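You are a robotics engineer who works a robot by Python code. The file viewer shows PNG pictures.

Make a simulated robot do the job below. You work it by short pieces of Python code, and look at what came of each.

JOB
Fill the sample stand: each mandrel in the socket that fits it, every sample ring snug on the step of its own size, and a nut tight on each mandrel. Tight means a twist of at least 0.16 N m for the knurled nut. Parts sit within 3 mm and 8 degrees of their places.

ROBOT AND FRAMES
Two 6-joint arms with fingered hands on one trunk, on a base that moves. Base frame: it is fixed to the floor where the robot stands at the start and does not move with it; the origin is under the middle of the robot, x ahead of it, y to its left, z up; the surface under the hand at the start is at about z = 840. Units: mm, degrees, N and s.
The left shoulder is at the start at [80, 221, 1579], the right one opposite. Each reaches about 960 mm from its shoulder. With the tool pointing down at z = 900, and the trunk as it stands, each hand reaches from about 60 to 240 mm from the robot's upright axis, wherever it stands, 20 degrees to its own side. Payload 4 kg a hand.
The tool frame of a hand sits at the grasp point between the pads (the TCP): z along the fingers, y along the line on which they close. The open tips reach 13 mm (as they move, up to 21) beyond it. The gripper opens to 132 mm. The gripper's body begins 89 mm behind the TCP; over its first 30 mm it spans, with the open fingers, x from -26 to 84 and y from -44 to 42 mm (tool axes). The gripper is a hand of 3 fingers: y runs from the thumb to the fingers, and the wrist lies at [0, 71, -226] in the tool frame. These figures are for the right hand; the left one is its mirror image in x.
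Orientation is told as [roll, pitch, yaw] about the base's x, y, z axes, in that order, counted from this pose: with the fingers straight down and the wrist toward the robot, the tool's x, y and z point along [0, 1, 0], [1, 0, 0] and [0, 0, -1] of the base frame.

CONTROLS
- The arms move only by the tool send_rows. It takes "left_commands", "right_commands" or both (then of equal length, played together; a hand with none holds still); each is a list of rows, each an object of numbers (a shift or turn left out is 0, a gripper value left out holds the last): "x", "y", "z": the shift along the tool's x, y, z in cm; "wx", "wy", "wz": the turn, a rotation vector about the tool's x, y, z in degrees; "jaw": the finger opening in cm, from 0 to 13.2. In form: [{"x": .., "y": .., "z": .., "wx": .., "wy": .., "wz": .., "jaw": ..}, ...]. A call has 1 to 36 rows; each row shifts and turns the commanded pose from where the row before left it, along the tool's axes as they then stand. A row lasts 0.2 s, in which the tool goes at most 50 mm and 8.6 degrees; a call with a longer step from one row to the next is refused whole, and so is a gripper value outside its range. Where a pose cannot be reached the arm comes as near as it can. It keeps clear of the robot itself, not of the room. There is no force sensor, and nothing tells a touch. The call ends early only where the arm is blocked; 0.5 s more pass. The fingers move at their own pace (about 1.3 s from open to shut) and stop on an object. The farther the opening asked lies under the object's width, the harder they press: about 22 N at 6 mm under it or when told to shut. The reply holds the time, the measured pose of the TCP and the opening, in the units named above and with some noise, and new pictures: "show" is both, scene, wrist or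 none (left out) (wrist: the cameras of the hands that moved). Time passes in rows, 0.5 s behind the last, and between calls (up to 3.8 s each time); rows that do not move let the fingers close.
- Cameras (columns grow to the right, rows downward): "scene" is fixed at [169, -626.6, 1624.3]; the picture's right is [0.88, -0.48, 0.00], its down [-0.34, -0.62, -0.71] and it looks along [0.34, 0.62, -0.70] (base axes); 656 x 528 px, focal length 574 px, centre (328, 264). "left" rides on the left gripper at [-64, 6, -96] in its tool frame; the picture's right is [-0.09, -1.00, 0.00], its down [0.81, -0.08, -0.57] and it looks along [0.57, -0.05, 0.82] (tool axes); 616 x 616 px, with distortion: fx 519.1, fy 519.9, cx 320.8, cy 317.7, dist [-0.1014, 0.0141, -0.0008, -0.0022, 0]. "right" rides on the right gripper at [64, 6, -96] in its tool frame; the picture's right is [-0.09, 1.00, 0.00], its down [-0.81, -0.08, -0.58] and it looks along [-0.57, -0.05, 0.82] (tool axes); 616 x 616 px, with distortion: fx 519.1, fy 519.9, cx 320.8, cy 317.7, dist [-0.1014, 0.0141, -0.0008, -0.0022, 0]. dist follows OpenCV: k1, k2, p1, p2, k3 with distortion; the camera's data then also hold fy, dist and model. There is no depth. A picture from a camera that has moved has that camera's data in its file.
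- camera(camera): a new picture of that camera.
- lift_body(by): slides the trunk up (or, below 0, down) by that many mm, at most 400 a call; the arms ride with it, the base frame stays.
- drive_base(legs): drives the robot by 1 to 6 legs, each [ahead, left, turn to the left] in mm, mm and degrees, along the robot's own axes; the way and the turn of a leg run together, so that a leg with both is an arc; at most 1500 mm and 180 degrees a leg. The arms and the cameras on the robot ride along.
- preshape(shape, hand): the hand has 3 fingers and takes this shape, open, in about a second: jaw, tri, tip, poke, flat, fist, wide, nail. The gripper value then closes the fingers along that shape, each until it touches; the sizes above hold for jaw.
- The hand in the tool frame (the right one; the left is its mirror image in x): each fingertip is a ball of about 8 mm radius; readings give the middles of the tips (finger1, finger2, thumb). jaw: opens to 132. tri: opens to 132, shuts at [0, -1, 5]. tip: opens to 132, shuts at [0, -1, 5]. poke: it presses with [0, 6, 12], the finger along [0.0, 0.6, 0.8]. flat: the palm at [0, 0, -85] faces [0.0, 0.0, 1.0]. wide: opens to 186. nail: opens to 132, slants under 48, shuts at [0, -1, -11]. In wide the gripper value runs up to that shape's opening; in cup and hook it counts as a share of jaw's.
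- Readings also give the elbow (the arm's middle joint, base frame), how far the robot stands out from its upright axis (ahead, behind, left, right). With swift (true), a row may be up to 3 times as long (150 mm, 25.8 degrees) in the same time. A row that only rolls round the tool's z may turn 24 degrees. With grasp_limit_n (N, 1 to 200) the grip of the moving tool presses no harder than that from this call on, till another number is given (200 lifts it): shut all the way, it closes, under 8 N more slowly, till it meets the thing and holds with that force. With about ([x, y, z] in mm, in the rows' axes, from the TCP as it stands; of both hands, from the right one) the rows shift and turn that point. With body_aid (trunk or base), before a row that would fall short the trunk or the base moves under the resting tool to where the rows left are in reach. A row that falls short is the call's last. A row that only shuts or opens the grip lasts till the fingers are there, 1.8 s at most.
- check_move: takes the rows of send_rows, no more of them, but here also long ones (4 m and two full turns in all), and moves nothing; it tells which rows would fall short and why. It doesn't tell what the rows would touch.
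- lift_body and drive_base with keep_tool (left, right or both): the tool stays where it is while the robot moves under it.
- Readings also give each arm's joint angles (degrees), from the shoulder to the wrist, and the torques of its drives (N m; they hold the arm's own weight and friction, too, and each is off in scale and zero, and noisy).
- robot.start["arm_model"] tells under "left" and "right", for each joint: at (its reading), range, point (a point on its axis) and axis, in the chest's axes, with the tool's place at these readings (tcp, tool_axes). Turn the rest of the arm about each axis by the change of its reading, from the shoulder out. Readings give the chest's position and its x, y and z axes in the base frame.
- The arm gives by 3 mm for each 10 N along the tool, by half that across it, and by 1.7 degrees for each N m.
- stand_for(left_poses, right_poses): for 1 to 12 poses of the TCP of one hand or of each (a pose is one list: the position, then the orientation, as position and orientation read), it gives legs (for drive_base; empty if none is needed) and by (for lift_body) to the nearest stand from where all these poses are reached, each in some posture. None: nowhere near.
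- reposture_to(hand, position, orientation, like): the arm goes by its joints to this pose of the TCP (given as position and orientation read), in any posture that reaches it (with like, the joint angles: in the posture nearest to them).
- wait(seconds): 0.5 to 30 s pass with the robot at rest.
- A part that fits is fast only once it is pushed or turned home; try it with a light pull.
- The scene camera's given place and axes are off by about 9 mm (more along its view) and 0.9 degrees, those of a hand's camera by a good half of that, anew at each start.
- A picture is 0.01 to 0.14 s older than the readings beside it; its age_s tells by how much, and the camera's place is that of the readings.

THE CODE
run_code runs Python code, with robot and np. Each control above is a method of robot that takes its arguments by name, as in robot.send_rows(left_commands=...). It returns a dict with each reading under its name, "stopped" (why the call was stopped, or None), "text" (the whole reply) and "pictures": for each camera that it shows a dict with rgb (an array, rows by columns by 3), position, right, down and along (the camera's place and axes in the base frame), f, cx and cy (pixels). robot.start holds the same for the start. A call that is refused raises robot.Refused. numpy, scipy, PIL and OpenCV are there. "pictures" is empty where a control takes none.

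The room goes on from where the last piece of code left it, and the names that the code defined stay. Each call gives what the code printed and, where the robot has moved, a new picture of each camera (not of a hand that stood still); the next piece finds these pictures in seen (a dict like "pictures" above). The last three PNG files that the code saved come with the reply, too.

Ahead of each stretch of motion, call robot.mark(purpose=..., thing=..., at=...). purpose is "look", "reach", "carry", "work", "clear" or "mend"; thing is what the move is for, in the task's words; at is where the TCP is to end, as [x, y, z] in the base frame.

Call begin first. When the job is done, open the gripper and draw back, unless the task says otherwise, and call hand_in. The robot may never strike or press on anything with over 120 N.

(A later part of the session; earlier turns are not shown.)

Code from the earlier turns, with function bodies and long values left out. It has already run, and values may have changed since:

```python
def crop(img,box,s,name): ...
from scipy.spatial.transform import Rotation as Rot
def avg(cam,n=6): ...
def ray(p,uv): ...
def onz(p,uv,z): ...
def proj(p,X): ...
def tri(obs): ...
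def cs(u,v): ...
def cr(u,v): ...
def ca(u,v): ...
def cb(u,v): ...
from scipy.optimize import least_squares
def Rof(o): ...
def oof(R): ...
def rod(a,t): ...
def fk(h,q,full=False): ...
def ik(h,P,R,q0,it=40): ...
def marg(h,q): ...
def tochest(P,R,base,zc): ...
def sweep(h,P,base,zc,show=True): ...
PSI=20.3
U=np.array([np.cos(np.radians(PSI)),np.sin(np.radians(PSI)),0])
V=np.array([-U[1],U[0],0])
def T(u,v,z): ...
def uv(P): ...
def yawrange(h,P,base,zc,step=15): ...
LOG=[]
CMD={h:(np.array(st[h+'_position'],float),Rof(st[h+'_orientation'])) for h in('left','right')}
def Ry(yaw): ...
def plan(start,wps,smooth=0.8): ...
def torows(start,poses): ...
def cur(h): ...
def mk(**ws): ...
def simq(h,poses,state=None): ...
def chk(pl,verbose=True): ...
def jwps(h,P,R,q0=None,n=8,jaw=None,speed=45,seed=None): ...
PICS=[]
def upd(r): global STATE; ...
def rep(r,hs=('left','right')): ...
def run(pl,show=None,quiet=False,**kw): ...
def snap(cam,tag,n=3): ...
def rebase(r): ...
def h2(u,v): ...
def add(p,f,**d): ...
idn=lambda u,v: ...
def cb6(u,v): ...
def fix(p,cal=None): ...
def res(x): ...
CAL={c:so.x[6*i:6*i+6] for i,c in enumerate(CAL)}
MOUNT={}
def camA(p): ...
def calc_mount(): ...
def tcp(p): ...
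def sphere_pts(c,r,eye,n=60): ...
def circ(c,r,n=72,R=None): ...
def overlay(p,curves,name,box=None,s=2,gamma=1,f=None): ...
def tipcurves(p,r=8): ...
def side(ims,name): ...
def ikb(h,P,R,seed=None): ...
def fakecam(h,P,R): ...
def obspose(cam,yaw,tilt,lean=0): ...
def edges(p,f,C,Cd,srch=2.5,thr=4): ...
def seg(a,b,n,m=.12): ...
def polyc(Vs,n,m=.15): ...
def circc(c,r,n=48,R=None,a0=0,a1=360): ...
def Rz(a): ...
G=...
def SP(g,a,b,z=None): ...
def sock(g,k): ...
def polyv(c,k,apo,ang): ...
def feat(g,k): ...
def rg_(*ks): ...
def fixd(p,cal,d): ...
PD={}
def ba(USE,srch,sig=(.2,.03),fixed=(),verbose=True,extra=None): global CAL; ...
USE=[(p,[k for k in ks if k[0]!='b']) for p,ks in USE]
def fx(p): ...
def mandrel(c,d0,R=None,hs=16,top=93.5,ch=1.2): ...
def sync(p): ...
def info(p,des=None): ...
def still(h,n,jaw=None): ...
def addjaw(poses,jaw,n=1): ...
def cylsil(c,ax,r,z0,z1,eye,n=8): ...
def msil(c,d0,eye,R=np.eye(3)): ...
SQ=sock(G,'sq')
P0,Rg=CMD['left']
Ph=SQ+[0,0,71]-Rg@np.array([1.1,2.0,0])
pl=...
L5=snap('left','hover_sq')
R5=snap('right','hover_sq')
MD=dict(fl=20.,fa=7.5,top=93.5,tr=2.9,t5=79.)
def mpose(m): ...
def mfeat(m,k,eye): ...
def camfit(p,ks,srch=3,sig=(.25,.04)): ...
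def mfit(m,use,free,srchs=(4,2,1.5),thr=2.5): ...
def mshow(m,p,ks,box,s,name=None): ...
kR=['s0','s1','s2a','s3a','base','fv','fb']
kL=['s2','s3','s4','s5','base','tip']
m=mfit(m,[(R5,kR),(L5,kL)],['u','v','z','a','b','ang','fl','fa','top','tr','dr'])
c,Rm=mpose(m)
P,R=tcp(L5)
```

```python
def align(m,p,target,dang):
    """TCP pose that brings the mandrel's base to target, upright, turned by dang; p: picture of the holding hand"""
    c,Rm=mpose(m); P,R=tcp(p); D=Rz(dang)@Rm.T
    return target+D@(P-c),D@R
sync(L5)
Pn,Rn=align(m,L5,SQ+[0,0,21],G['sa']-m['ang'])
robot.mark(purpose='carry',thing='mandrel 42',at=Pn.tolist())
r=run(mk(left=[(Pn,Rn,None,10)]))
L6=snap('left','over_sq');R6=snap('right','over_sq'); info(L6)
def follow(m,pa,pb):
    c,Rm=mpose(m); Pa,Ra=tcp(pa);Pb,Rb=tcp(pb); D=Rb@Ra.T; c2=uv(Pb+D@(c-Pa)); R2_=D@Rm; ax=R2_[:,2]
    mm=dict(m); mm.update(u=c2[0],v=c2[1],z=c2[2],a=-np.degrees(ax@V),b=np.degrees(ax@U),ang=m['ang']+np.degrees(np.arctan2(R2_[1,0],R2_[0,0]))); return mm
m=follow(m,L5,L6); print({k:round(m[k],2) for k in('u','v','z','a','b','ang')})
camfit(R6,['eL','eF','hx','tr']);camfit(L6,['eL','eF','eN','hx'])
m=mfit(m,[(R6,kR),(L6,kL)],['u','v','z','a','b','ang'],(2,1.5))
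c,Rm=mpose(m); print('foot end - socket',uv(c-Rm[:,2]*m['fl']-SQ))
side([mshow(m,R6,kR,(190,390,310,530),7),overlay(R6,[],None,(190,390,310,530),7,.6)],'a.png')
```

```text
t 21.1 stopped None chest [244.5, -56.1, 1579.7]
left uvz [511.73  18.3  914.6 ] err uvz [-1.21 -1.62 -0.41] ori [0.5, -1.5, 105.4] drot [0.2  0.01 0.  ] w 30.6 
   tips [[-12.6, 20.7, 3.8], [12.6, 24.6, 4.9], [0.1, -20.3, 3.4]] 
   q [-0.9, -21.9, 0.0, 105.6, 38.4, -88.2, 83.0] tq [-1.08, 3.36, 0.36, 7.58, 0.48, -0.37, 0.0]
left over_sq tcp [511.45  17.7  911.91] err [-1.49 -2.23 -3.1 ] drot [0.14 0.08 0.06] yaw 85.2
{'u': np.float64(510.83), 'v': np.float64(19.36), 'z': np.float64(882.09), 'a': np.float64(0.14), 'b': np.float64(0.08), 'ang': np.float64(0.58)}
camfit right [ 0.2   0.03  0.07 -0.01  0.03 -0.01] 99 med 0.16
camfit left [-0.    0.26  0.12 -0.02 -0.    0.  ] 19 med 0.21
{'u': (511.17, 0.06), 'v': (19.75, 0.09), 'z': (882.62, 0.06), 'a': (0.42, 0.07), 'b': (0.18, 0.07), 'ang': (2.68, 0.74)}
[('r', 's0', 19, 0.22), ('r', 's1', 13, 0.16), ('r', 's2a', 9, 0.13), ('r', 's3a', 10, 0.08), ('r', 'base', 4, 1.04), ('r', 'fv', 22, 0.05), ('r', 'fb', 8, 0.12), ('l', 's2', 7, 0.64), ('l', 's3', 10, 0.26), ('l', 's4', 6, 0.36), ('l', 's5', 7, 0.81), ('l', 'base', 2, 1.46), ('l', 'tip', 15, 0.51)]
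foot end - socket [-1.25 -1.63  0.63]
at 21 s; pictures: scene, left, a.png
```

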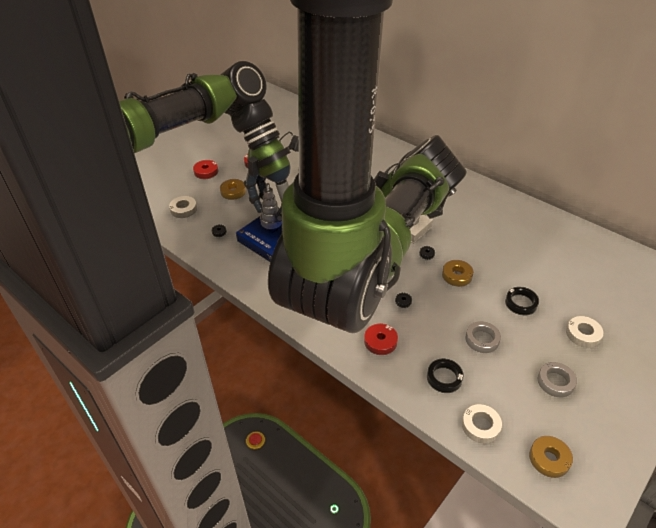

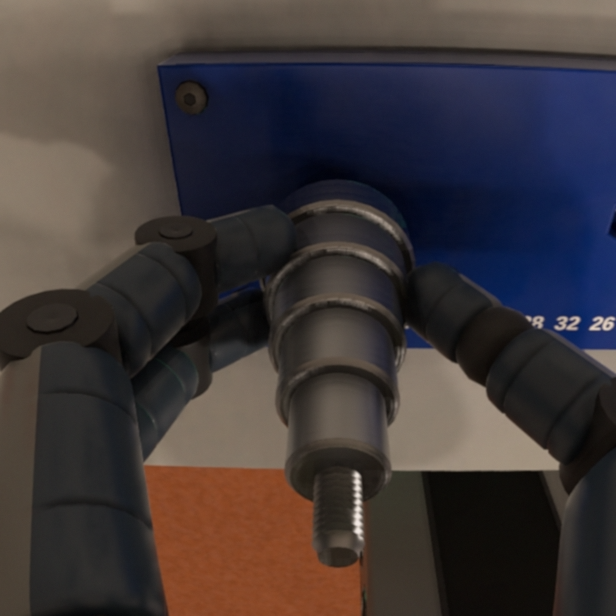

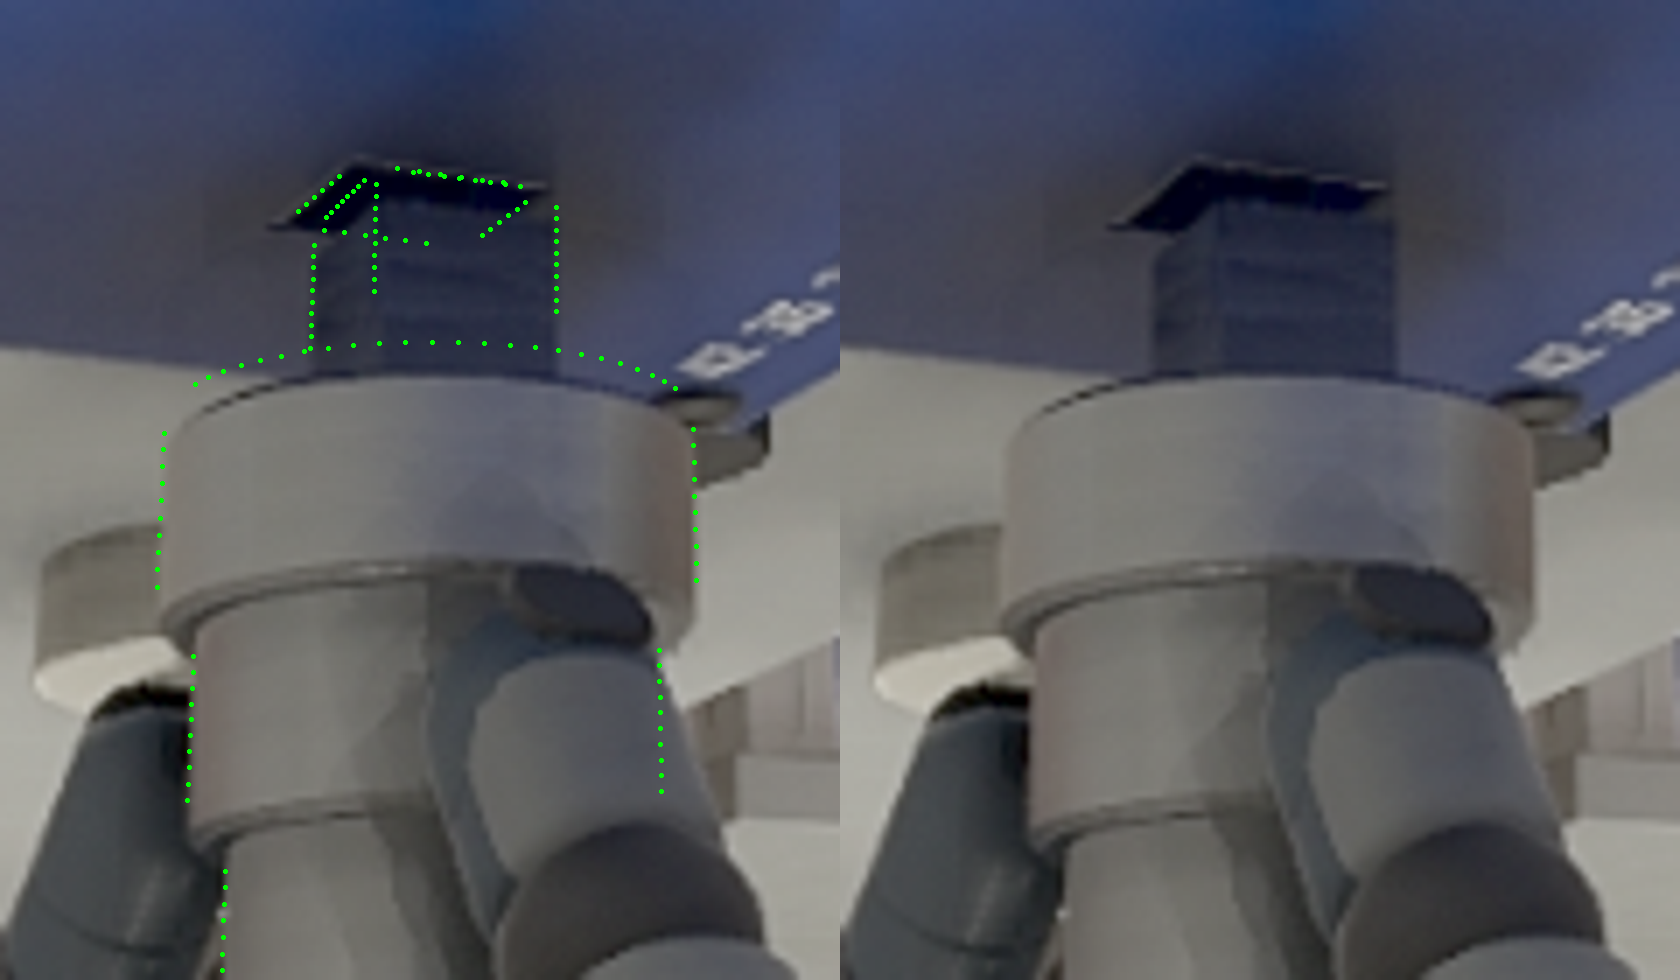

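```python
PD.pop(id(L6)); camfit(L6,['eL','eF','eN','hx'],9,(3,.2))
print(camA(L6)@PD[id(L6)][:3], uv(camA(L6)@PD[id(L6)][:3]))
print('seen',uv(tcp(dict(seen['left'],cam='left'))[0]))
for i in range(6):
    p=robot.camera(camera='left')['pictures']['left']; p['cam']='left'; q=robot.camera(camera='right')['pictures']['right']; q['cam']='right'; print(uv(tcp(p)[0]),p['age_s'],uv(tcp(q)[0]))
overlay(L6,[q[None] for k in ['eL','eF','eN','hx'] for q in feat(G,k)[0]],'a.png',s=2,gamma=.6,f=fx(L6))
```

```text
camfit left [-0.9   1.14 -1.66 -0.03  0.01  0.03] 32 med 0.20
[-0.27  0.8   2.04] [0.03 0.85 2.04]
seen [511.45  17.7  911.91]
[511.45  17.7  911.91] 0.052 [ 574.41 -164.91  913.3 ]
[511.45  17.7  911.91] 0.052 [ 574.41 -164.91  913.3 ]
[511.45  17.7  911.91] 0.052 [ 574.41 -164.91  913.3 ]
[511.45  17.7  911.91] 0.052 [ 574.41 -164.91  913.3 ]
[511.45  17.7  911.91] 0.052 [ 574.41 -164.91  913.3 ]
[511.45  17.7  911.91] 0.052 [ 574.41 -164.91  913.3 ]
at 21 s; pictures: a.png
```

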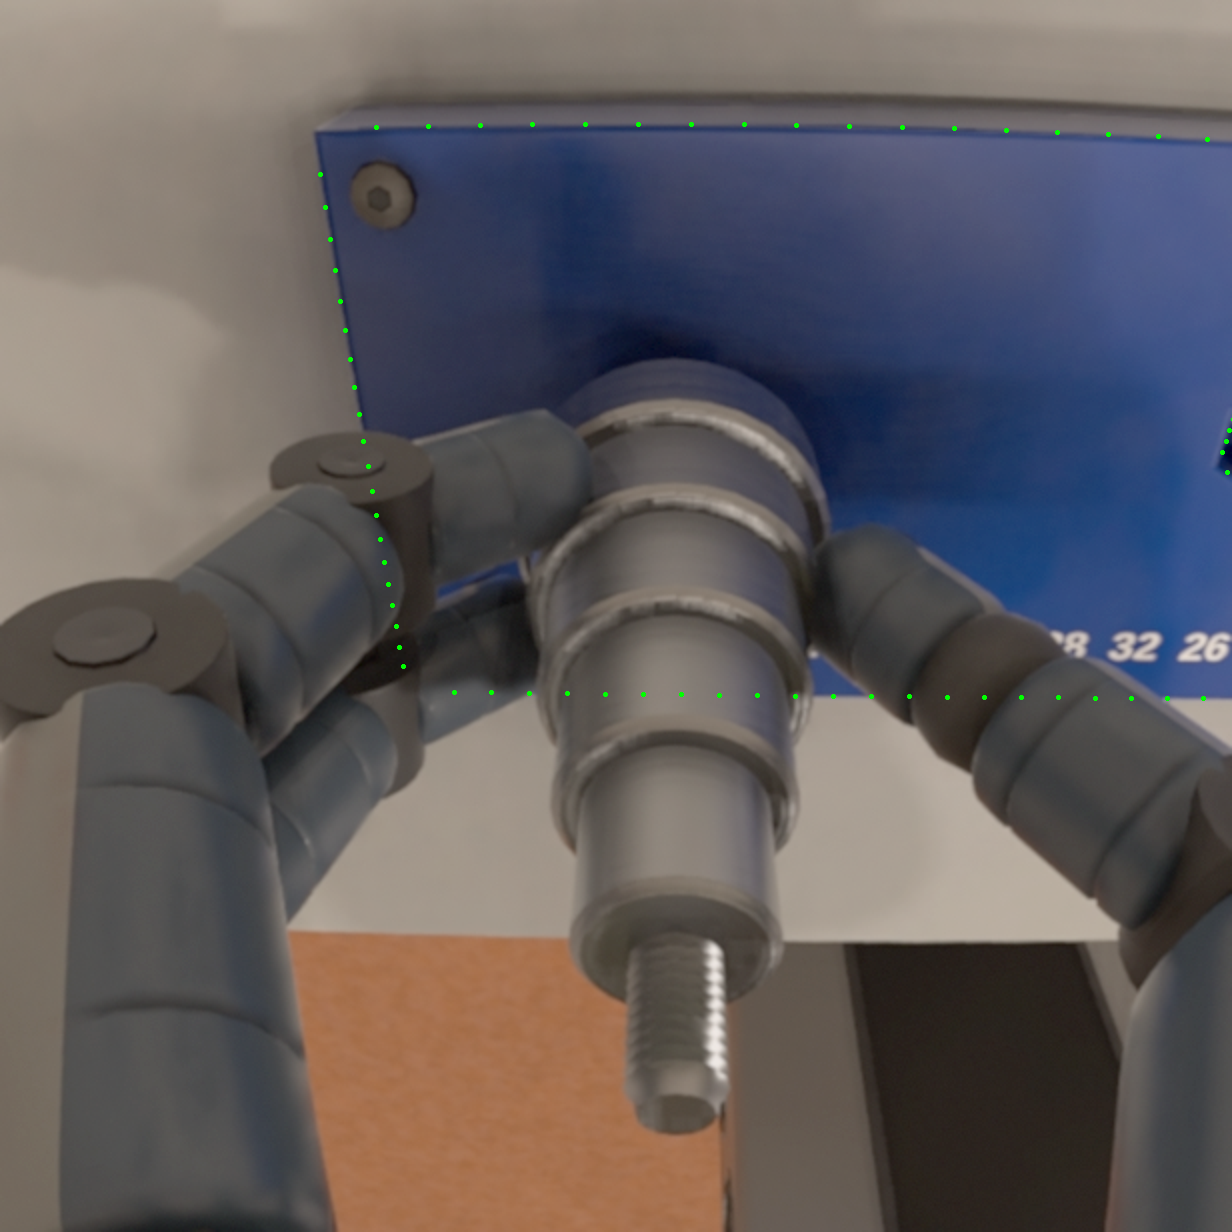

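```python
for h in('left','right'):
    D=[]
    for p in PICS:
        if p['cam']==h:
            s=p['state']; P,R=tcp(p); Rr=Rof(s[h+'_orientation'])
            D.append(np.r_[R.T@(P-s[h+'_position']),Rot.from_matrix(Rr.T@R).as_rotvec(degrees=True)]); print(h,p['tag'],D[-1])
    print(np.mean(D,0),np.std(D,0))
def blend(p):
    if p['cam']=='scene' or p.get('blended'): return
    h=p['cam']; s=p['state']; P,R=tcp(p); Rr=Rof(s[h+'_orientation'])
    P=(P+s[h+'_position'])/2; R=Rot.from_matrix([R,Rr]).mean().as_matrix(); t,Rm=MOUNT[h]
    A=camA(p); old=fx(p) if id(p) in PD else None
    p['position']=P+R@t; p['right'],p['down'],p['along']=(R@Rm).T; p['blended']=True
    if old is not None:
        A=camA(p); PD[id(p)]=np.r_[A.T@(old['position']-p['position']),Rot.from_matrix(A.T@camA(old)).as_rotvec(degrees=True)]-CAL[h]
for p in PICS: blend(p)
def snap(cam,tag):
    p=robot.camera(camera=cam)['pictures'][cam]; p['tag']=tag; p['cam']=cam; p['state']=LOG[-1]; PICS.append(p); blend(p); return p
USE+= [(L5,['eL','eF','eN','hx']),(L6,['eL','eF','eN','hx'])]
ba(USE,2,sig=(.6,.09),fixed=('tz','n1u','n1v'),extra=lambda cal,g:[(g['SL']-299.6)/.3,(g['sz']-864)/1.,(g['sp']-100)/.05])
```

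```text
left start [-1.27 -1.26 -0.46 -0.07  0.02 -0.05]
left predrive [ 0.85 -1.3  -0.44 -0.06 -0.05  0.07]
left post [ 1.78 -0.29  0.08  0.14  0.01  0.06]
left pre_m2 [ 0.09 -0.84  0.62 -0.13  0.22 -0.17]
left grip_m2 [ 1.1  -1.68  0.9  -0.09  0.12 -0.07]
left hover_sq [ 1.89  0.73 -0.5  -0.1   0.1  -0.04]
left over_sq [ 0.2  -0.69  2.68  0.06  0.07 -0.06]
[ 0.66 -0.76  0.41 -0.04  0.07 -0.04] [1.02 0.74 1.06 0.09 0.08 0.07]
right start [ 0.18  1.52 -1.56 -0.09 -0.03 -0.11]
right predrive [-0.97  0.56 -1.13  0.03 -0.03  0.13]
right post [0.19 0.73 1.36 0.05 0.05 0.05]
right obs1 [-0.2  -0.68  0.02  0.    0.04  0.13]
right hover_sq [ 0.08 -0.85  0.28 -0.05 -0.12  0.04]
right over_sq [ 0.09 -0.84  0.29 -0.06 -0.12  0.04]
[-0.1   0.07 -0.12 -0.02 -0.03  0.05] [0.41 0.91 0.97 0.05 0.07 0.08]
{'scene': array([-3.57,  0.23, 12.67,  0.  , -0.88, -0.14]), 'left': array([-5.55,  0.95, -8.17, -0.26, -0.15,  0.21]), 'right': array([ 1.35, -4.57,  8.9 ,  0.3 , -0.16,  0.41])} 
sd [1.82 1.61 1.42 0.11 0.13 0.12 0.64 0.85 0.86 0.1  0.09 0.09 0.53 0.72 0.78 0.06 0.09 0.09]
{'su': (507.47, 0.53), 'sv': (-78.66, 0.46), 'sa': (0.61, 0.1), 'sz': (864.06, 0.87), 'SL': (299.46, 0.21), 'SW': (99.45, 0.13), 'du': (4.82, 0.06), 'sp': (100.01, 0.05), 'a_sq': (8.16, 0.07), 'a_hx': (9.15, 0.04), 'a_tr': (7.15, 0.05), 'rh': (15.7, 0.89), 'Ro': (27.66, 0.04), 'rc': (0.53, 0.03), 'nh': (15.0, 0.92), 'nr': (4.36, 0.07), '14u': (445.33, 0.52), '14v': (-302.38, 0.49), '20u': (438.9, 0.87), '20v': (-611.51, 0.71), '22u': (662.58, 0.51), '22v': (-314.68, 0.48), '26u': (684.55, 0.8), '26v': (-551.28, 0.66), '28u': (448.22, 0.93), '28v': (230.6, 0.75), '30u': (419.61, 0.74), '30v': (-510.98, 0.63), '34u': (564.95, 0.77), '34v': (-559.86, 0.63), '36u': (561.8, 0.59), '36v': (-428.67, 0.5), '38u': (454.99,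 0.62), '38v': (-423.36, 0.55), '40u': (678.35, 0.65), '40v': (-438.5, 0.56), '42u': (620.34, 0.61), '42v': (-18.77, 0.48), '32u': (719.54, 0.79), '32v': (111.85, 0.6), '24u': (559.12, 0.89), '24v': (197.13, 0.77), 'r1u': (567.85, 1.13), 'r1v': (299.8, 0.87), 'r2u': (667.68, 1.07), 'r2v': (238.09, 0.88), 'n2u': (668.66, 0.5), 'n2v': (-241.55, 0.5), 'n3u': (539.55, 0.51), 'n3v': (-280.1, 0.46)}
right start [-0.01  0.25 -0.2  -0.01  0.02  0.01] 786 med 0.19
right predrive [-0.02 -0.42  0.36  0.03  0.02  0.03] 84 med 0.38
right post [-0.14  0.16 -0.19 -0.01 -0.05 -0.04] 462 med 0.25
right obs1 [ 0.18 -0.04  0.12  0.   -0.01  0.01] 294 med 0.21
left predrive [ 0.15 -0.03  0.02 -0.    0.    0.06] 115 med 0.14
left post [-0.22  0.09  0.07 -0.03 -0.01 -0.02] 363 med 0.16
left pre_m2 [ 0.23 -0.29 -0.02  0.04  0.02 -0.04] 81 med 0.14
scene start [-0.02  0.    0.06  0.   -0.01 -0.  ] 1281 med 0.23
left hover_sq [ 0.35  0.15  0.24 -0.01  0.01  0.02] 58 med 0.09
left over_sq [-0.56  0.09 -0.39 -0.01 -0.02 -0.02] 33 med 0.23
at 21 s; pictures: none, as the robot has not moved
```

```python
def camfit(p,ks,srch=5,sig=(.6,.08),quiet=False):
    for s in(srch,1.5):
        f=fx(p); E=[(feat(G,k)[0],)+edges(p,f,*feat(G,k),srch=s) for k in ks]
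        Q=np.vstack([C[i] for C,i,w,n in E]);W=np.vstack([e[2] for e in E]);N=np.vstack([e[3] for e in E])
        def rs(d):
            r=((proj(fixd(p,CAL,d),Q)-W)*N).sum(1)/(.35 if s<2 else 1)
            return np.r_[np.sign(r)*np.sqrt(np.log1p(r*r))*.7,d/np.r_[[sig[0]]*3,[sig[1]]*3]]
        PD[id(p)]=least_squares(rs,PD.get(id(p),np.zeros(6))+1e-3).x
    if not quiet: print('camfit',p['cam'],PD[id(p)],len(Q),'med %.2f'%np.median(np.abs(((proj(fx(p),Q)-W)*N).sum(1))))
def tcpv(p):
    """TCP by the picture's fitted pose"""
    f=fx(p); c=CAL[p['cam']]; B=camA(f); A=B@Rot.from_rotvec(c[3:],degrees=True).as_matrix().T
    t,Rm=MOUNT[p['cam']]; R=A@Rm.T; return f['position']-A@c[:3]-R@t,R
SQ=sock(G,'sq')
camfit(R5,['eL','eF','sq','hx','tr']);camfit(R6,['eL','eF','hx','tr'])
m5=dict(m,u=514,v=22.2,z=905.7,a=-1.4,b=-.9,ang=10.3)
m5=mfit(m5,[(R5,kR),(L5,kL)],['u','v','z','a','b','ang','fl','fa','top','tr','dr'])
def follow(m,pa,pb):
    c,Rm=mpose(m); Pa,Ra=tcpv(pa);Pb,Rb=tcpv(pb); D=Rb@Ra.T; c2=uv(Pb+D@(c-Pa)); R2_=D@Rm; ax=R2_[:,2]
    mm=dict(m); mm.update(u=c2[0],v=c2[1],z=c2[2],a=-np.degrees(ax@V),b=np.degrees(ax@U),ang=m['ang']+np.degrees(np.arctan2(R2_[1,0],R2_[0,0]))); return mm
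m=follow(m5,L5,L6); print({k:round(float(m[k]),2) for k in('u','v','z','a','b','ang')})
m=mfit(m,[(R6,kR),(L6,kL)],['u','v','z','a','b','ang'],(3,1.5))
c,Rm=mpose(m); print('foot end - socket',uv(c-Rm[:,2]*m['fl']-SQ),G['sa'])
print('tcp',uv(tcpv(L6)[0]),'cmd',uv(CMD['left'][0]))
side([mshow(m,R6,kR,(190,390,310,530),7),mshow(m,L6,kL,(240,160,440,590),2.3)],'a.png')
```

```text
camfit right [ 0.07 -0.08  0.19 -0.03  0.04 -0.05] 132 med 0.16
camfit right [ 0.06 -0.14  0.15 -0.05  0.04 -0.06] 99 med 0.17
{'u': (513.69, 0.04), 'v': (21.86, 0.04), 'z': (905.38, 0.09), 'a': (-1.45, 0.04), 'b': (-1.1, 0.08), 'ang': (10.23, 0.46), 'fl': (17.49, 0.13), 'fa': (7.65, 0.05), 'top': (93.51, 0.13), 'tr': (3.01, 0.03), 'dr': (-0.08, 0.02)}
[('r', 's0', 19, 0.14), ('r', 's1', 19, 0.15), ('r', 's2a', 10, 0.12), ('r', 's3a', 6, 0.09), ('r', 'base', 21, 0.82), ('r', 'fv', 30, 0.05), ('r', 'fb', 16, 0.11), ('l', 's2', 15, 0.32), ('l', 's3', 17, 0.32), ('l', 's4', 18, 0.19), ('l', 's5', 19, 0.28), ('l', 'base', 20, 0.1), ('l', 'tip', 22, 0.07)]
{'u': 509.21, 'v': 20.95, 'z': 883.87, 'a': 0.23, 'b': -0.11, 'ang': 0.56}
{'u': (509.24, 0.03), 'v': (21.04, 0.04), 'z': (884.08, 0.05), 'a': (0.43, 0.04), 'b': (0.11, 0.05), 'ang': (1.66, 0.79)}
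[('r', 's0', 20, 0.09), ('r', 's1', 11, 0.14), ('r', 's2a', 9, 0.14), ('r', 's3a', 10, 0.14), ('r', 'base', 24, 1.05), ('r', 'fv', 20, 0.06), ('r', 'fb', 16, 0.24), ('l', 's2', 18, 0.26), ('l', 's3', 14, 0.53), ('l', 's4', 17, 0.46), ('l', 's5', 14, 0.52), ('l', 'base', 20, 0.14), ('l', 'tip', 23, 0.79)]
foot end - socket [-2.03 -0.22  2.53] 0.6058589649913946
tcp [511.73  18.61 913.65] cmd [512.95  19.92 915.01]
at 21 s; pictures: a.png
```

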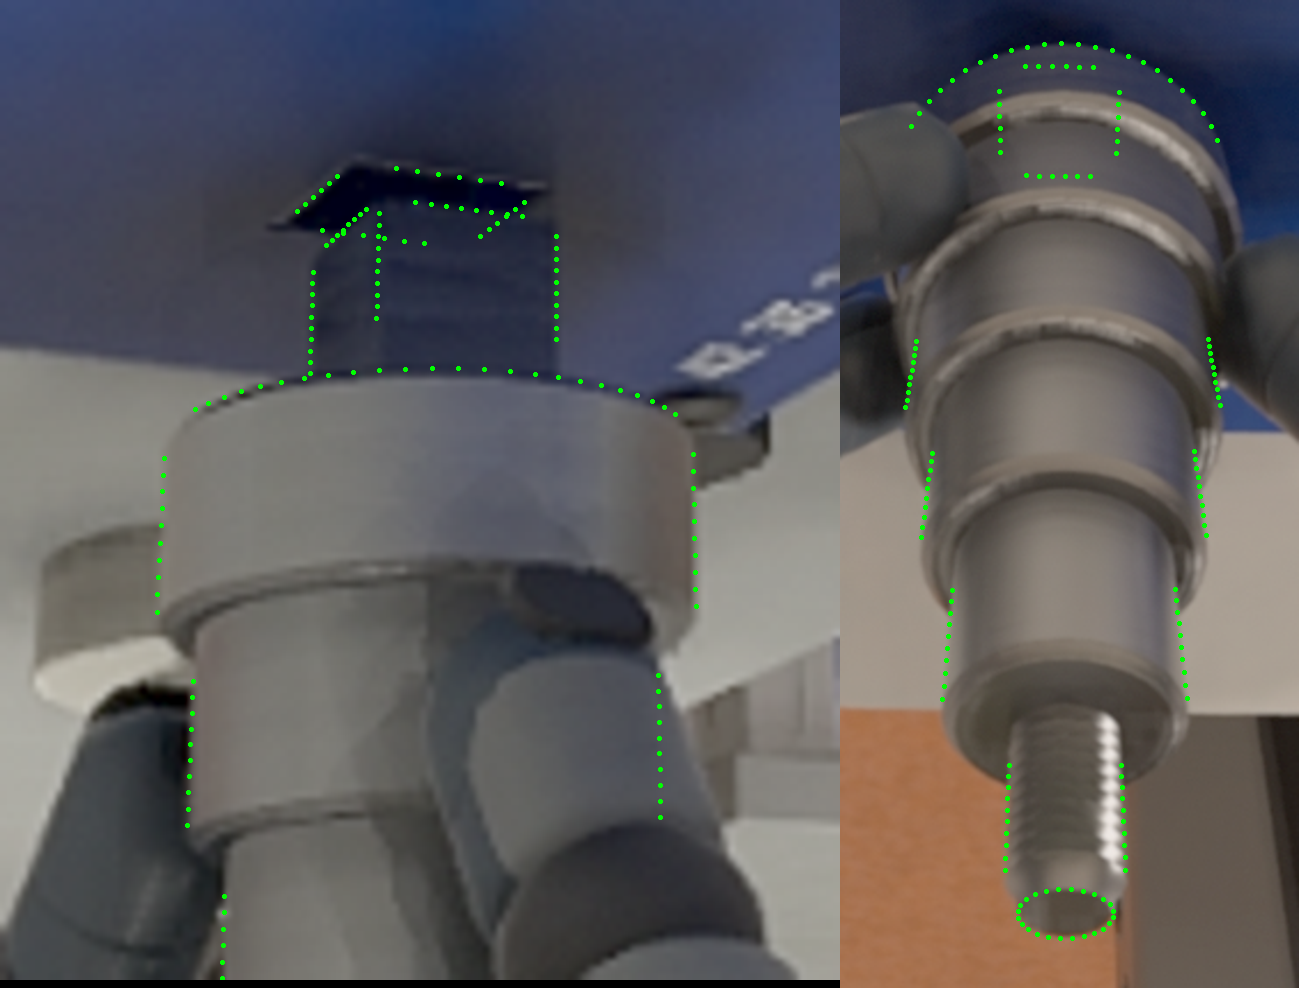

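```python
def nudge(h,d,rot=(0,0,0),about=None):
    """new commanded pose: shift d (u,v,z), turn rot (about u,v,z in deg) about a point"""
    P,R=CMD[h]; D=Rot.from_rotvec(T(*rot),degrees=True).as_matrix(); a=P if about is None else about
    return a+D@(P-a)+T(*d),D@R
foot=c-Rm[:,2]*m['fl']
Pn,Rn=nudge('left',(2.05,.25,-.8),(-.3,0,-.5),foot)
robot.mark(purpose='carry',thing='mandrel 42',at=Pn.tolist())
r=run({'left':[(Pn,Rn,25)]*2})
def measure(m,La,tag,sk,kR,kL,lk,rk,box=(190,390,310,530),s=7,free=('u','v','z','a','b','ang')):
    Lb=snap('left',tag);Rb=snap('right',tag); camfit(Lb,lk); camfit(Rb,rk)
    m=follow(m,La,Lb); print('pred',{k:round(float(m[k]),2) for k in('u','v','z','a','b','ang')})
    m=mfit(m,[(Rb,kR),(Lb,kL)],list(free),(3,1.5))
    c,Rm=mpose(m); print('foot end - socket',uv(c-Rm[:,2]*m['fl']-sock(G,sk)),'base',uv(c-sock(G,sk)),G['sa'])
    print('tcp',uv(tcpv(Lb)[0]),'cmd',uv(CMD['left'][0]))
    side([mshow(m,Rb,kR,box,s),overlay(Rb,[],None,box,s,.6)],'a.png')
    return m,Lb,Rb
m,L7,R7=measure(m,L6,'over_sq2','sq',kR,kL,['eL','eF','eN','hx'],['eL','eF','hx','tr'])
```

```text
t 22.1 stopped None chest [244.5, -56.1, 1579.7]
left uvz [514.75  19.53 913.3 ] err uvz [-0.24 -0.86 -0.92] ori [0.3, -1.1, 105.1] drot [ 0.08 -0.16  0.2 ] w 30.6 
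   tips [[-12.6, 20.7, 3.8], [12.6, 24.6, 4.9], [0.1, -20.3, 3.4]] 
   q [0.0, -21.6, 0.0, 105.1, 38.7, -88.7, 81.7] tq [-0.4, 3.3, 0.4, 7.66, 0.41, -0.38, 0.02]
camfit left [-0.24 -0.29  0.73  0.03 -0.03  0.03] 33 med 0.24
camfit right [ 0.03 -0.1   0.25 -0.05  0.07 -0.07] 98 med 0.18
pred {'u': 511.22, 'v': 22.73, 'z': 882.94, 'a': -0.02, 'b': -0.07, 'ang': 1.31}
{'u': (511.12, 0.03), 'v': (22.68, 0.04), 'z': (882.77, 0.05), 'a': (-0.08, 0.04), 'b': (-0.17, 0.05), 'ang': (-0.98, 0.78)}
[('r', 's0', 20, 0.13), ('r', 's1', 12, 0.1), ('r', 's2a', 10, 0.14), ('r', 's3a', 10, 0.08), ('r', 'base', 24, 1.27), ('r', 'fv', 25, 0.17), ('r', 'fb', 13, 0.24), ('l', 's2', 17, 0.38), ('l', 's3', 16, 0.54), ('l', 's4', 16, 0.44), ('l', 's5', 16, 0.51), ('l', 'base', 20, 0.17), ('l', 'tip', 23, 0.46)]
foot end - socket [-0.06  1.26  1.21] base [-0.12  1.29 18.71] 0.6058589649913946
tcp [513.61  20.52 912.54] cmd [514.99  20.39 914.22]
at 22 s; pictures: scene, a.png
```

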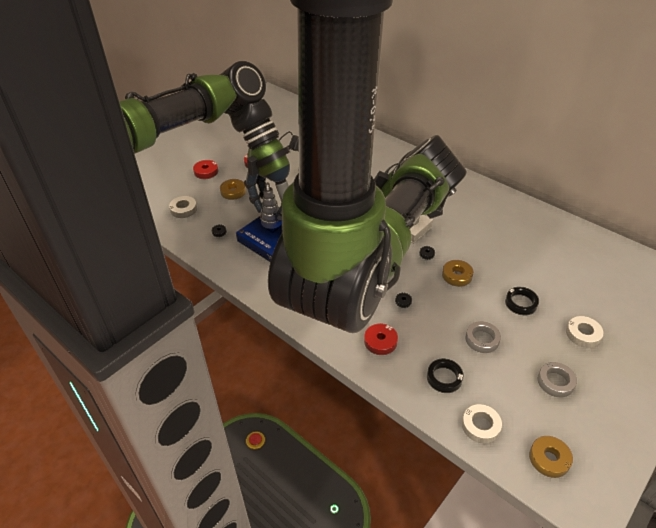

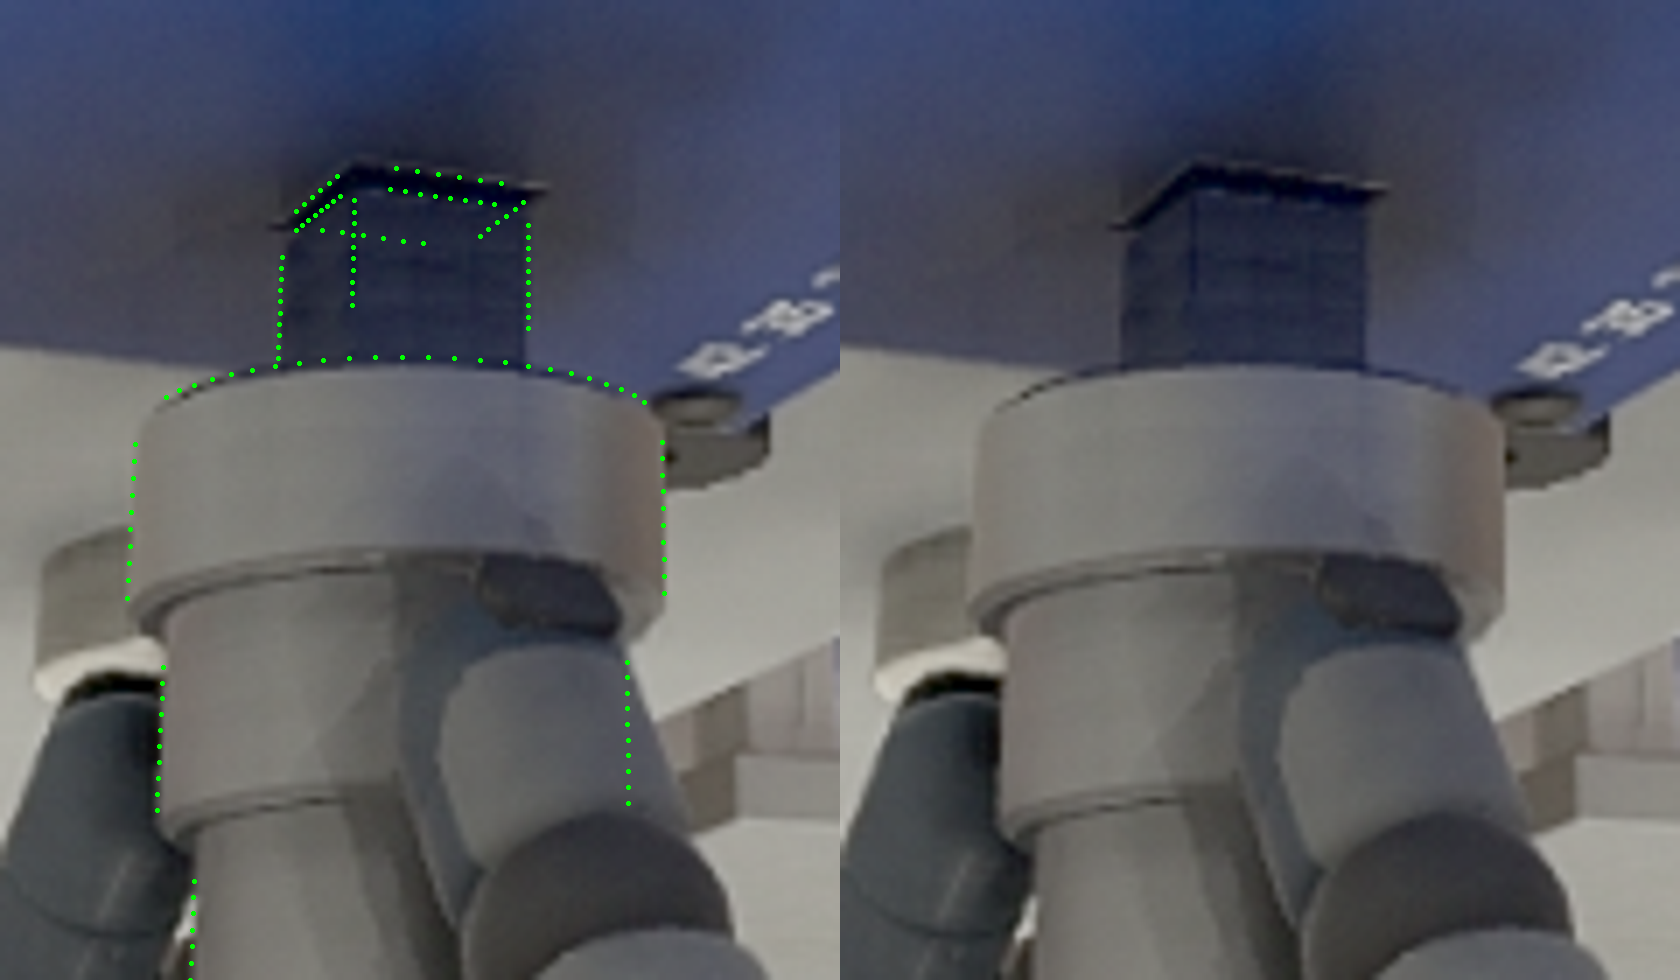

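```python
Pn,Rn=nudge('left',(0,-.9,-.6))
r=run({'left':[(Pn,Rn,25)]*2})
m,L8,R8=measure(m,L7,'over_sq3','sq',kR,kL,['eL','eF','eN','hx'],['eL','eF','hx','tr'])
```

```text
t 22.5 stopped None chest [244.6, -56.0, 1579.7]
left uvz [514.58  19.38 913.5 ] err uvz [-0.4  -0.12 -0.12] ori [0.4, -1.1, 105.0] drot [ 0.09 -0.06  0.1 ] w 30.6 
   tips [[-12.6, 20.7, 3.8], [12.6, 24.6, 4.9], [0.1, -20.3, 3.4]] 
   q [-0.3, -21.4, 0.0, 105.0, 38.7, -88.6, 82.0] tq [-1.24, 3.38, 0.32, 7.63, 0.51, -0.19, 0.09]
camfit left [-0.4  -0.74  1.    0.06 -0.02 -0.02] 30 med 0.16
camfit right [ 0.07 -0.07  0.24 -0.04  0.06 -0.07] 97 med 0.17
pred {'u': 511.88, 'v': 21.75, 'z': 882.85, 'a': -0.04, 'b': -0.12, 'ang': -1.01}
{'u': (511.92, 0.03), 'v': (21.76, 0.04), 'z': (882.89, 0.05), 'a': (-0.05, 0.03), 'b': (-0.11, 0.05), 'ang': (-0.69, 0.65)}
[('r', 's0', 20, 0.12), ('r', 's1', 12, 0.15), ('r', 's2a', 10, 0.19), ('r', 's3a', 10, 0.07), ('r', 'base', 24, 0.97), ('r', 'fv', 25, 0.21), ('r', 'fb', 16, 0.32), ('l', 's2', 17, 0.35), ('l', 's3', 16, 0.35), ('l', 's4', 17, 0.47), ('l', 's5', 16, 0.57), ('l', 'base', 20, 0.13), ('l', 'tip', 22, 0.51)]
foot end - socket [0.73 0.36 1.34] base [ 0.69  0.37 18.84] 0.6058589649913946
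tcp [514.4   19.57 912.61] cmd [514.99  19.49 913.62]
at 23 s; pictures: scene, a.png
```

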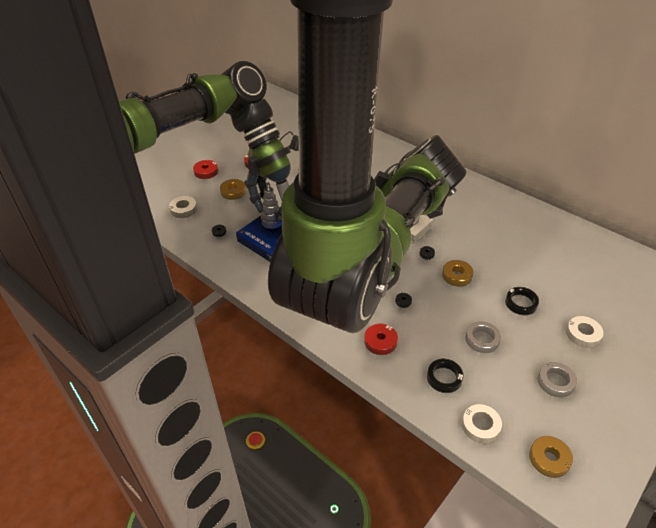

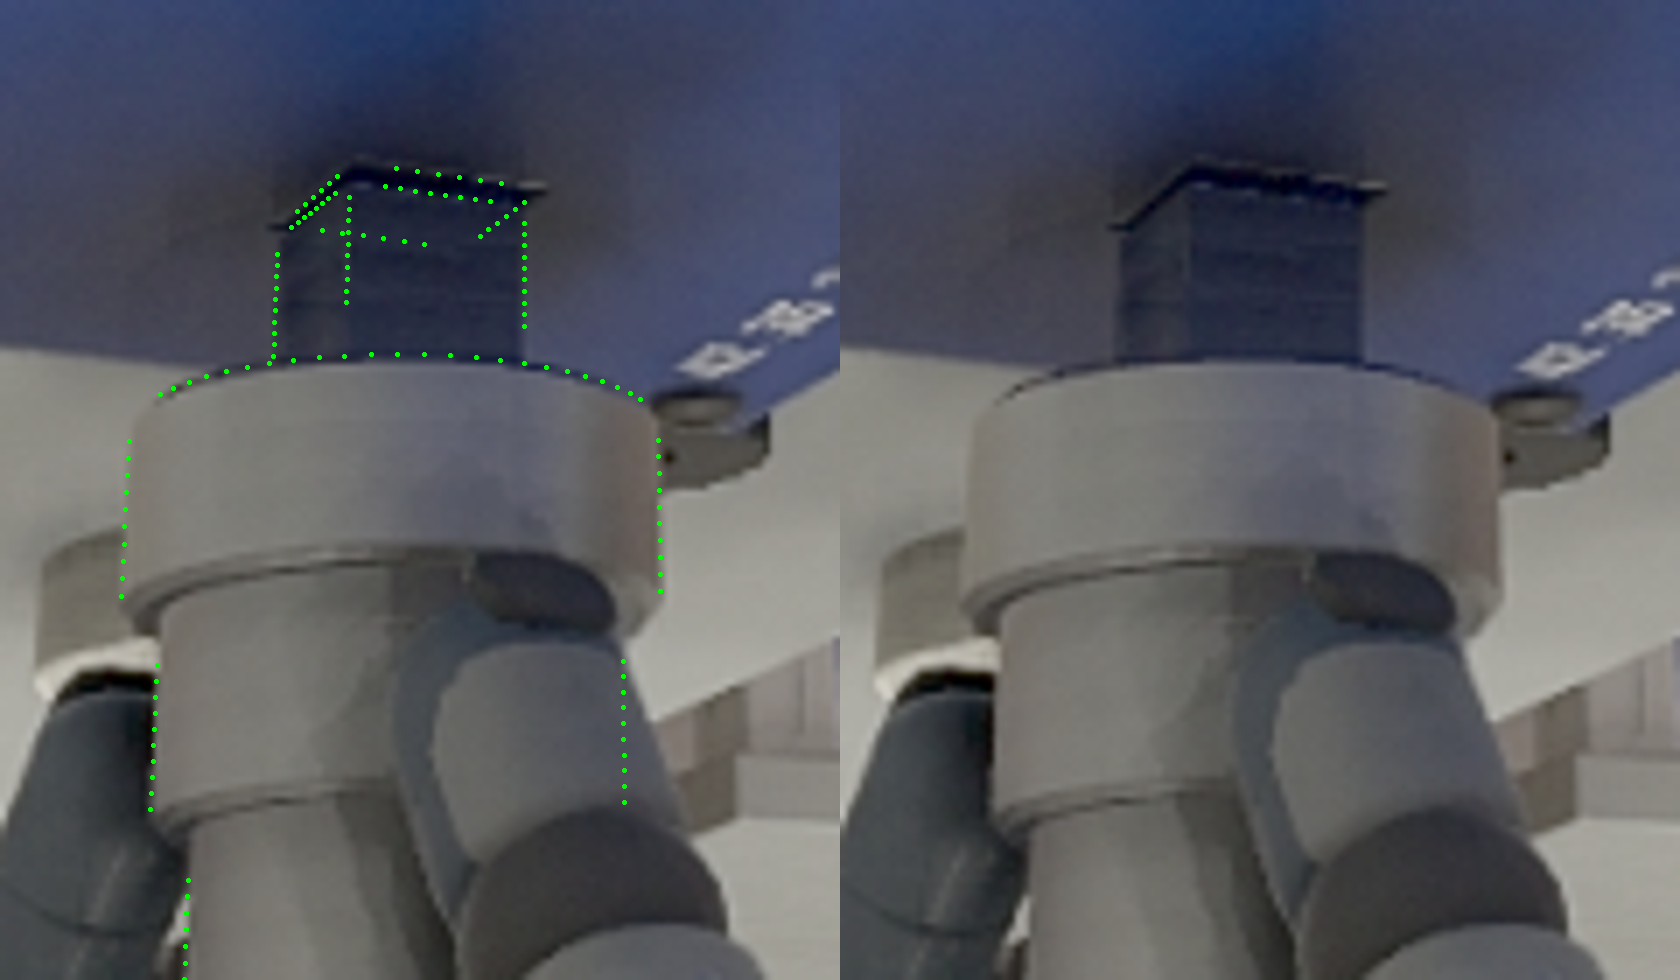

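```python
P1,Rn=nudge('left',(-.5,-.25,-.8)); P2,_=nudge('left',(-.5,-.25,-2.5)); P3,_=nudge('left',(-.5,-.25,-5))
r=run({'left':[(P1,Rn,25),(P2,Rn,25),(P3,Rn,25)]})
m,L9,R9=measure(m,L8,'in_sq','sq',['s0','s1','s2a','s3a','base'],kL,['eL','eF','eN','hx'],['eL','eF','hx','tr'],free=('u','v','z','a','b'))
```

```text
t 23.6 stopped None chest [244.6, -56.0, 1579.7]
left uvz [514.35  19.89 908.2 ] err uvz [-0.14  0.65 -0.42] ori [0.3, -1.1, 105.1] drot [ 0.08 -0.16  0.2 ] w 30.6 
   tips [[-12.6, 20.7, 3.8], [12.6, 24.6, 4.9], [0.1, -20.3, 3.4]] 
   q [-0.4, -21.4, 0.0, 104.2, 38.7, -87.8, 81.6] tq [-0.51, 2.55, 0.23, 7.6, 0.53, -0.29, -0.01]
camfit left [ 0.09  0.13  0.62 -0.   -0.02 -0.01] 30 med 0.23
camfit right [ 0.04 -0.09  0.24 -0.04  0.06 -0.07] 95 med 0.18
pred {'u': 510.81, 'v': 21.27, 'z': 877.68, 'a': -0.04, 'b': -0.13, 'ang': -0.64}
{'u': (510.79, 0.04), 'v': (21.29, 0.04), 'z': (877.83, 0.06), 'a': (-0.01, 0.04), 'b': (-0.02, 0.06)}
[('r', 's0', 19, 0.25), ('r', 's1', 11, 0.17), ('r', 's2a', 8, 0.09), ('r', 's3a', 10, 0.13), ('r', 'base', 24, 0.75), ('l', 's2', 18, 0.23), ('l', 's3', 18, 0.45), ('l', 's4', 16, 0.45), ('l', 's5', 15, 0.85), ('l', 'base', 21, 0.13), ('l', 'tip', 23, 0.85)]
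foot end - socket [-0.43 -0.1  -3.73] base [-0.44 -0.1  13.77] 0.6058589649913946
tcp [513.28  19.08 907.4 ] cmd [514.49  19.24 908.62]
at 24 s; pictures: scene, left, a.png
```

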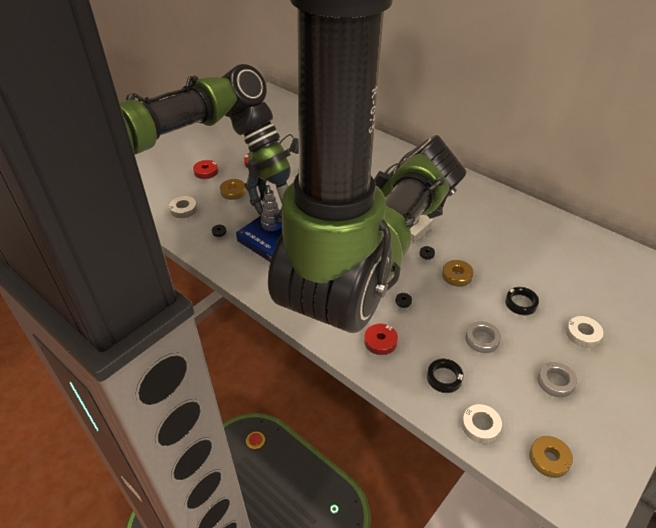

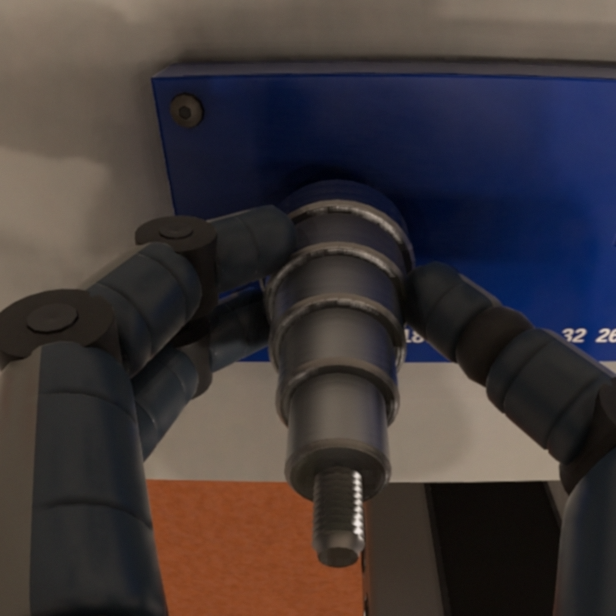

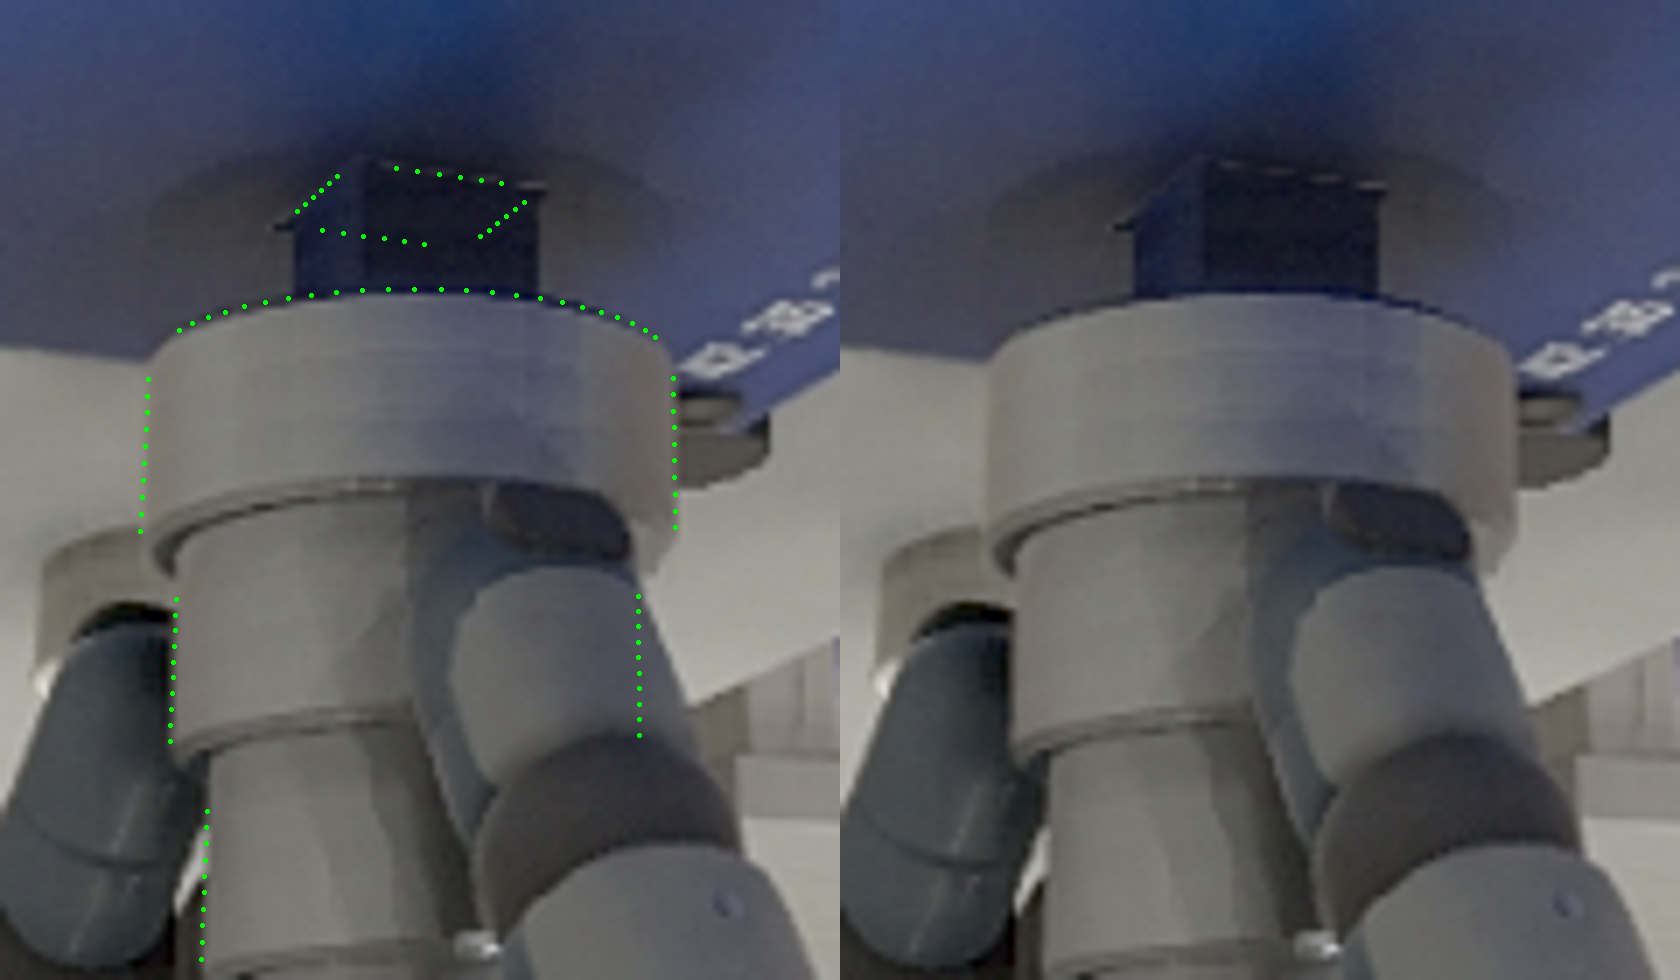

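```python
Pn,Rn=nudge('left',(.3,0,-18.3))
robot.mark(purpose='work',thing='mandrel 42',at=Pn.tolist())
r=run(mk(left=[(Pn,Rn,None,4.5)]))
kR2=['s0','s1','s2a','s3a','base']
m,L10,R10=measure(m,L9,'home_sq','sq',kR2,kL,['eL','eF','eN','hx'],['eL','eF','hx','tr'],free=('u','v','z','a','b'))
```

```text
t 25.1 stopped None chest [243.4, -55.0, 1579.4]
left uvz [514.74  18.36 893.6 ] err uvz [-0.05 -0.88  3.28] ori [0.2, -1.1, 105.1] drot [ 0.07 -0.26  0.2 ] w 30.6 
   tips [[-12.6, 20.7, 3.8], [12.6, 24.6, 4.9], [0.1, -20.3, 3.4]] 
   q [-0.6, -20.8, 0.0, 101.2, 38.8, -85.8, 80.3] tq [-2.48, 0.57, 0.36, 3.15, 0.71, -0.19, -0.06]
camfit left [-0.12  0.32  0.42 -0.   -0.02 -0.02] 32 med 0.14
camfit right [-0.68 -0.8   0.23  0.    0.02 -0.07] 95 med 0.18
pred {'u': 511.05, 'v': 20.99, 'z': 864.04, 'a': 0.01, 'b': -0.17, 'ang': -0.6}
{'u': (511.07, 0.08), 'v': (21.31, 0.05), 'z': (864.44, 0.07), 'a': (0.13, 0.04), 'b': (-0.17, 0.11)}
[('r', 's0', 15, 0.24), ('r', 's1', 10, 0.29), ('r', 's2a', 8, 0.23), ('r', 's3a', 10, 0.14), ('r', 'base', 13, 1.36), ('l', 's2', 18, 0.37), ('l', 's3', 19, 0.65), ('l', 's4', 17, 0.19), ('l', 's5', 17, 0.46), ('l', 'base', 2, 0.26), ('l', 'tip', 24, 0.43)]
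foot end - socket [ -0.11  -0.04 -17.12] base [-0.16 -0.08  0.38] 0.6058589649913946
tcp [513.46  18.77 893.62] cmd [514.79  19.24 890.32]
at 25 s; pictures: scene, left, a.png
```

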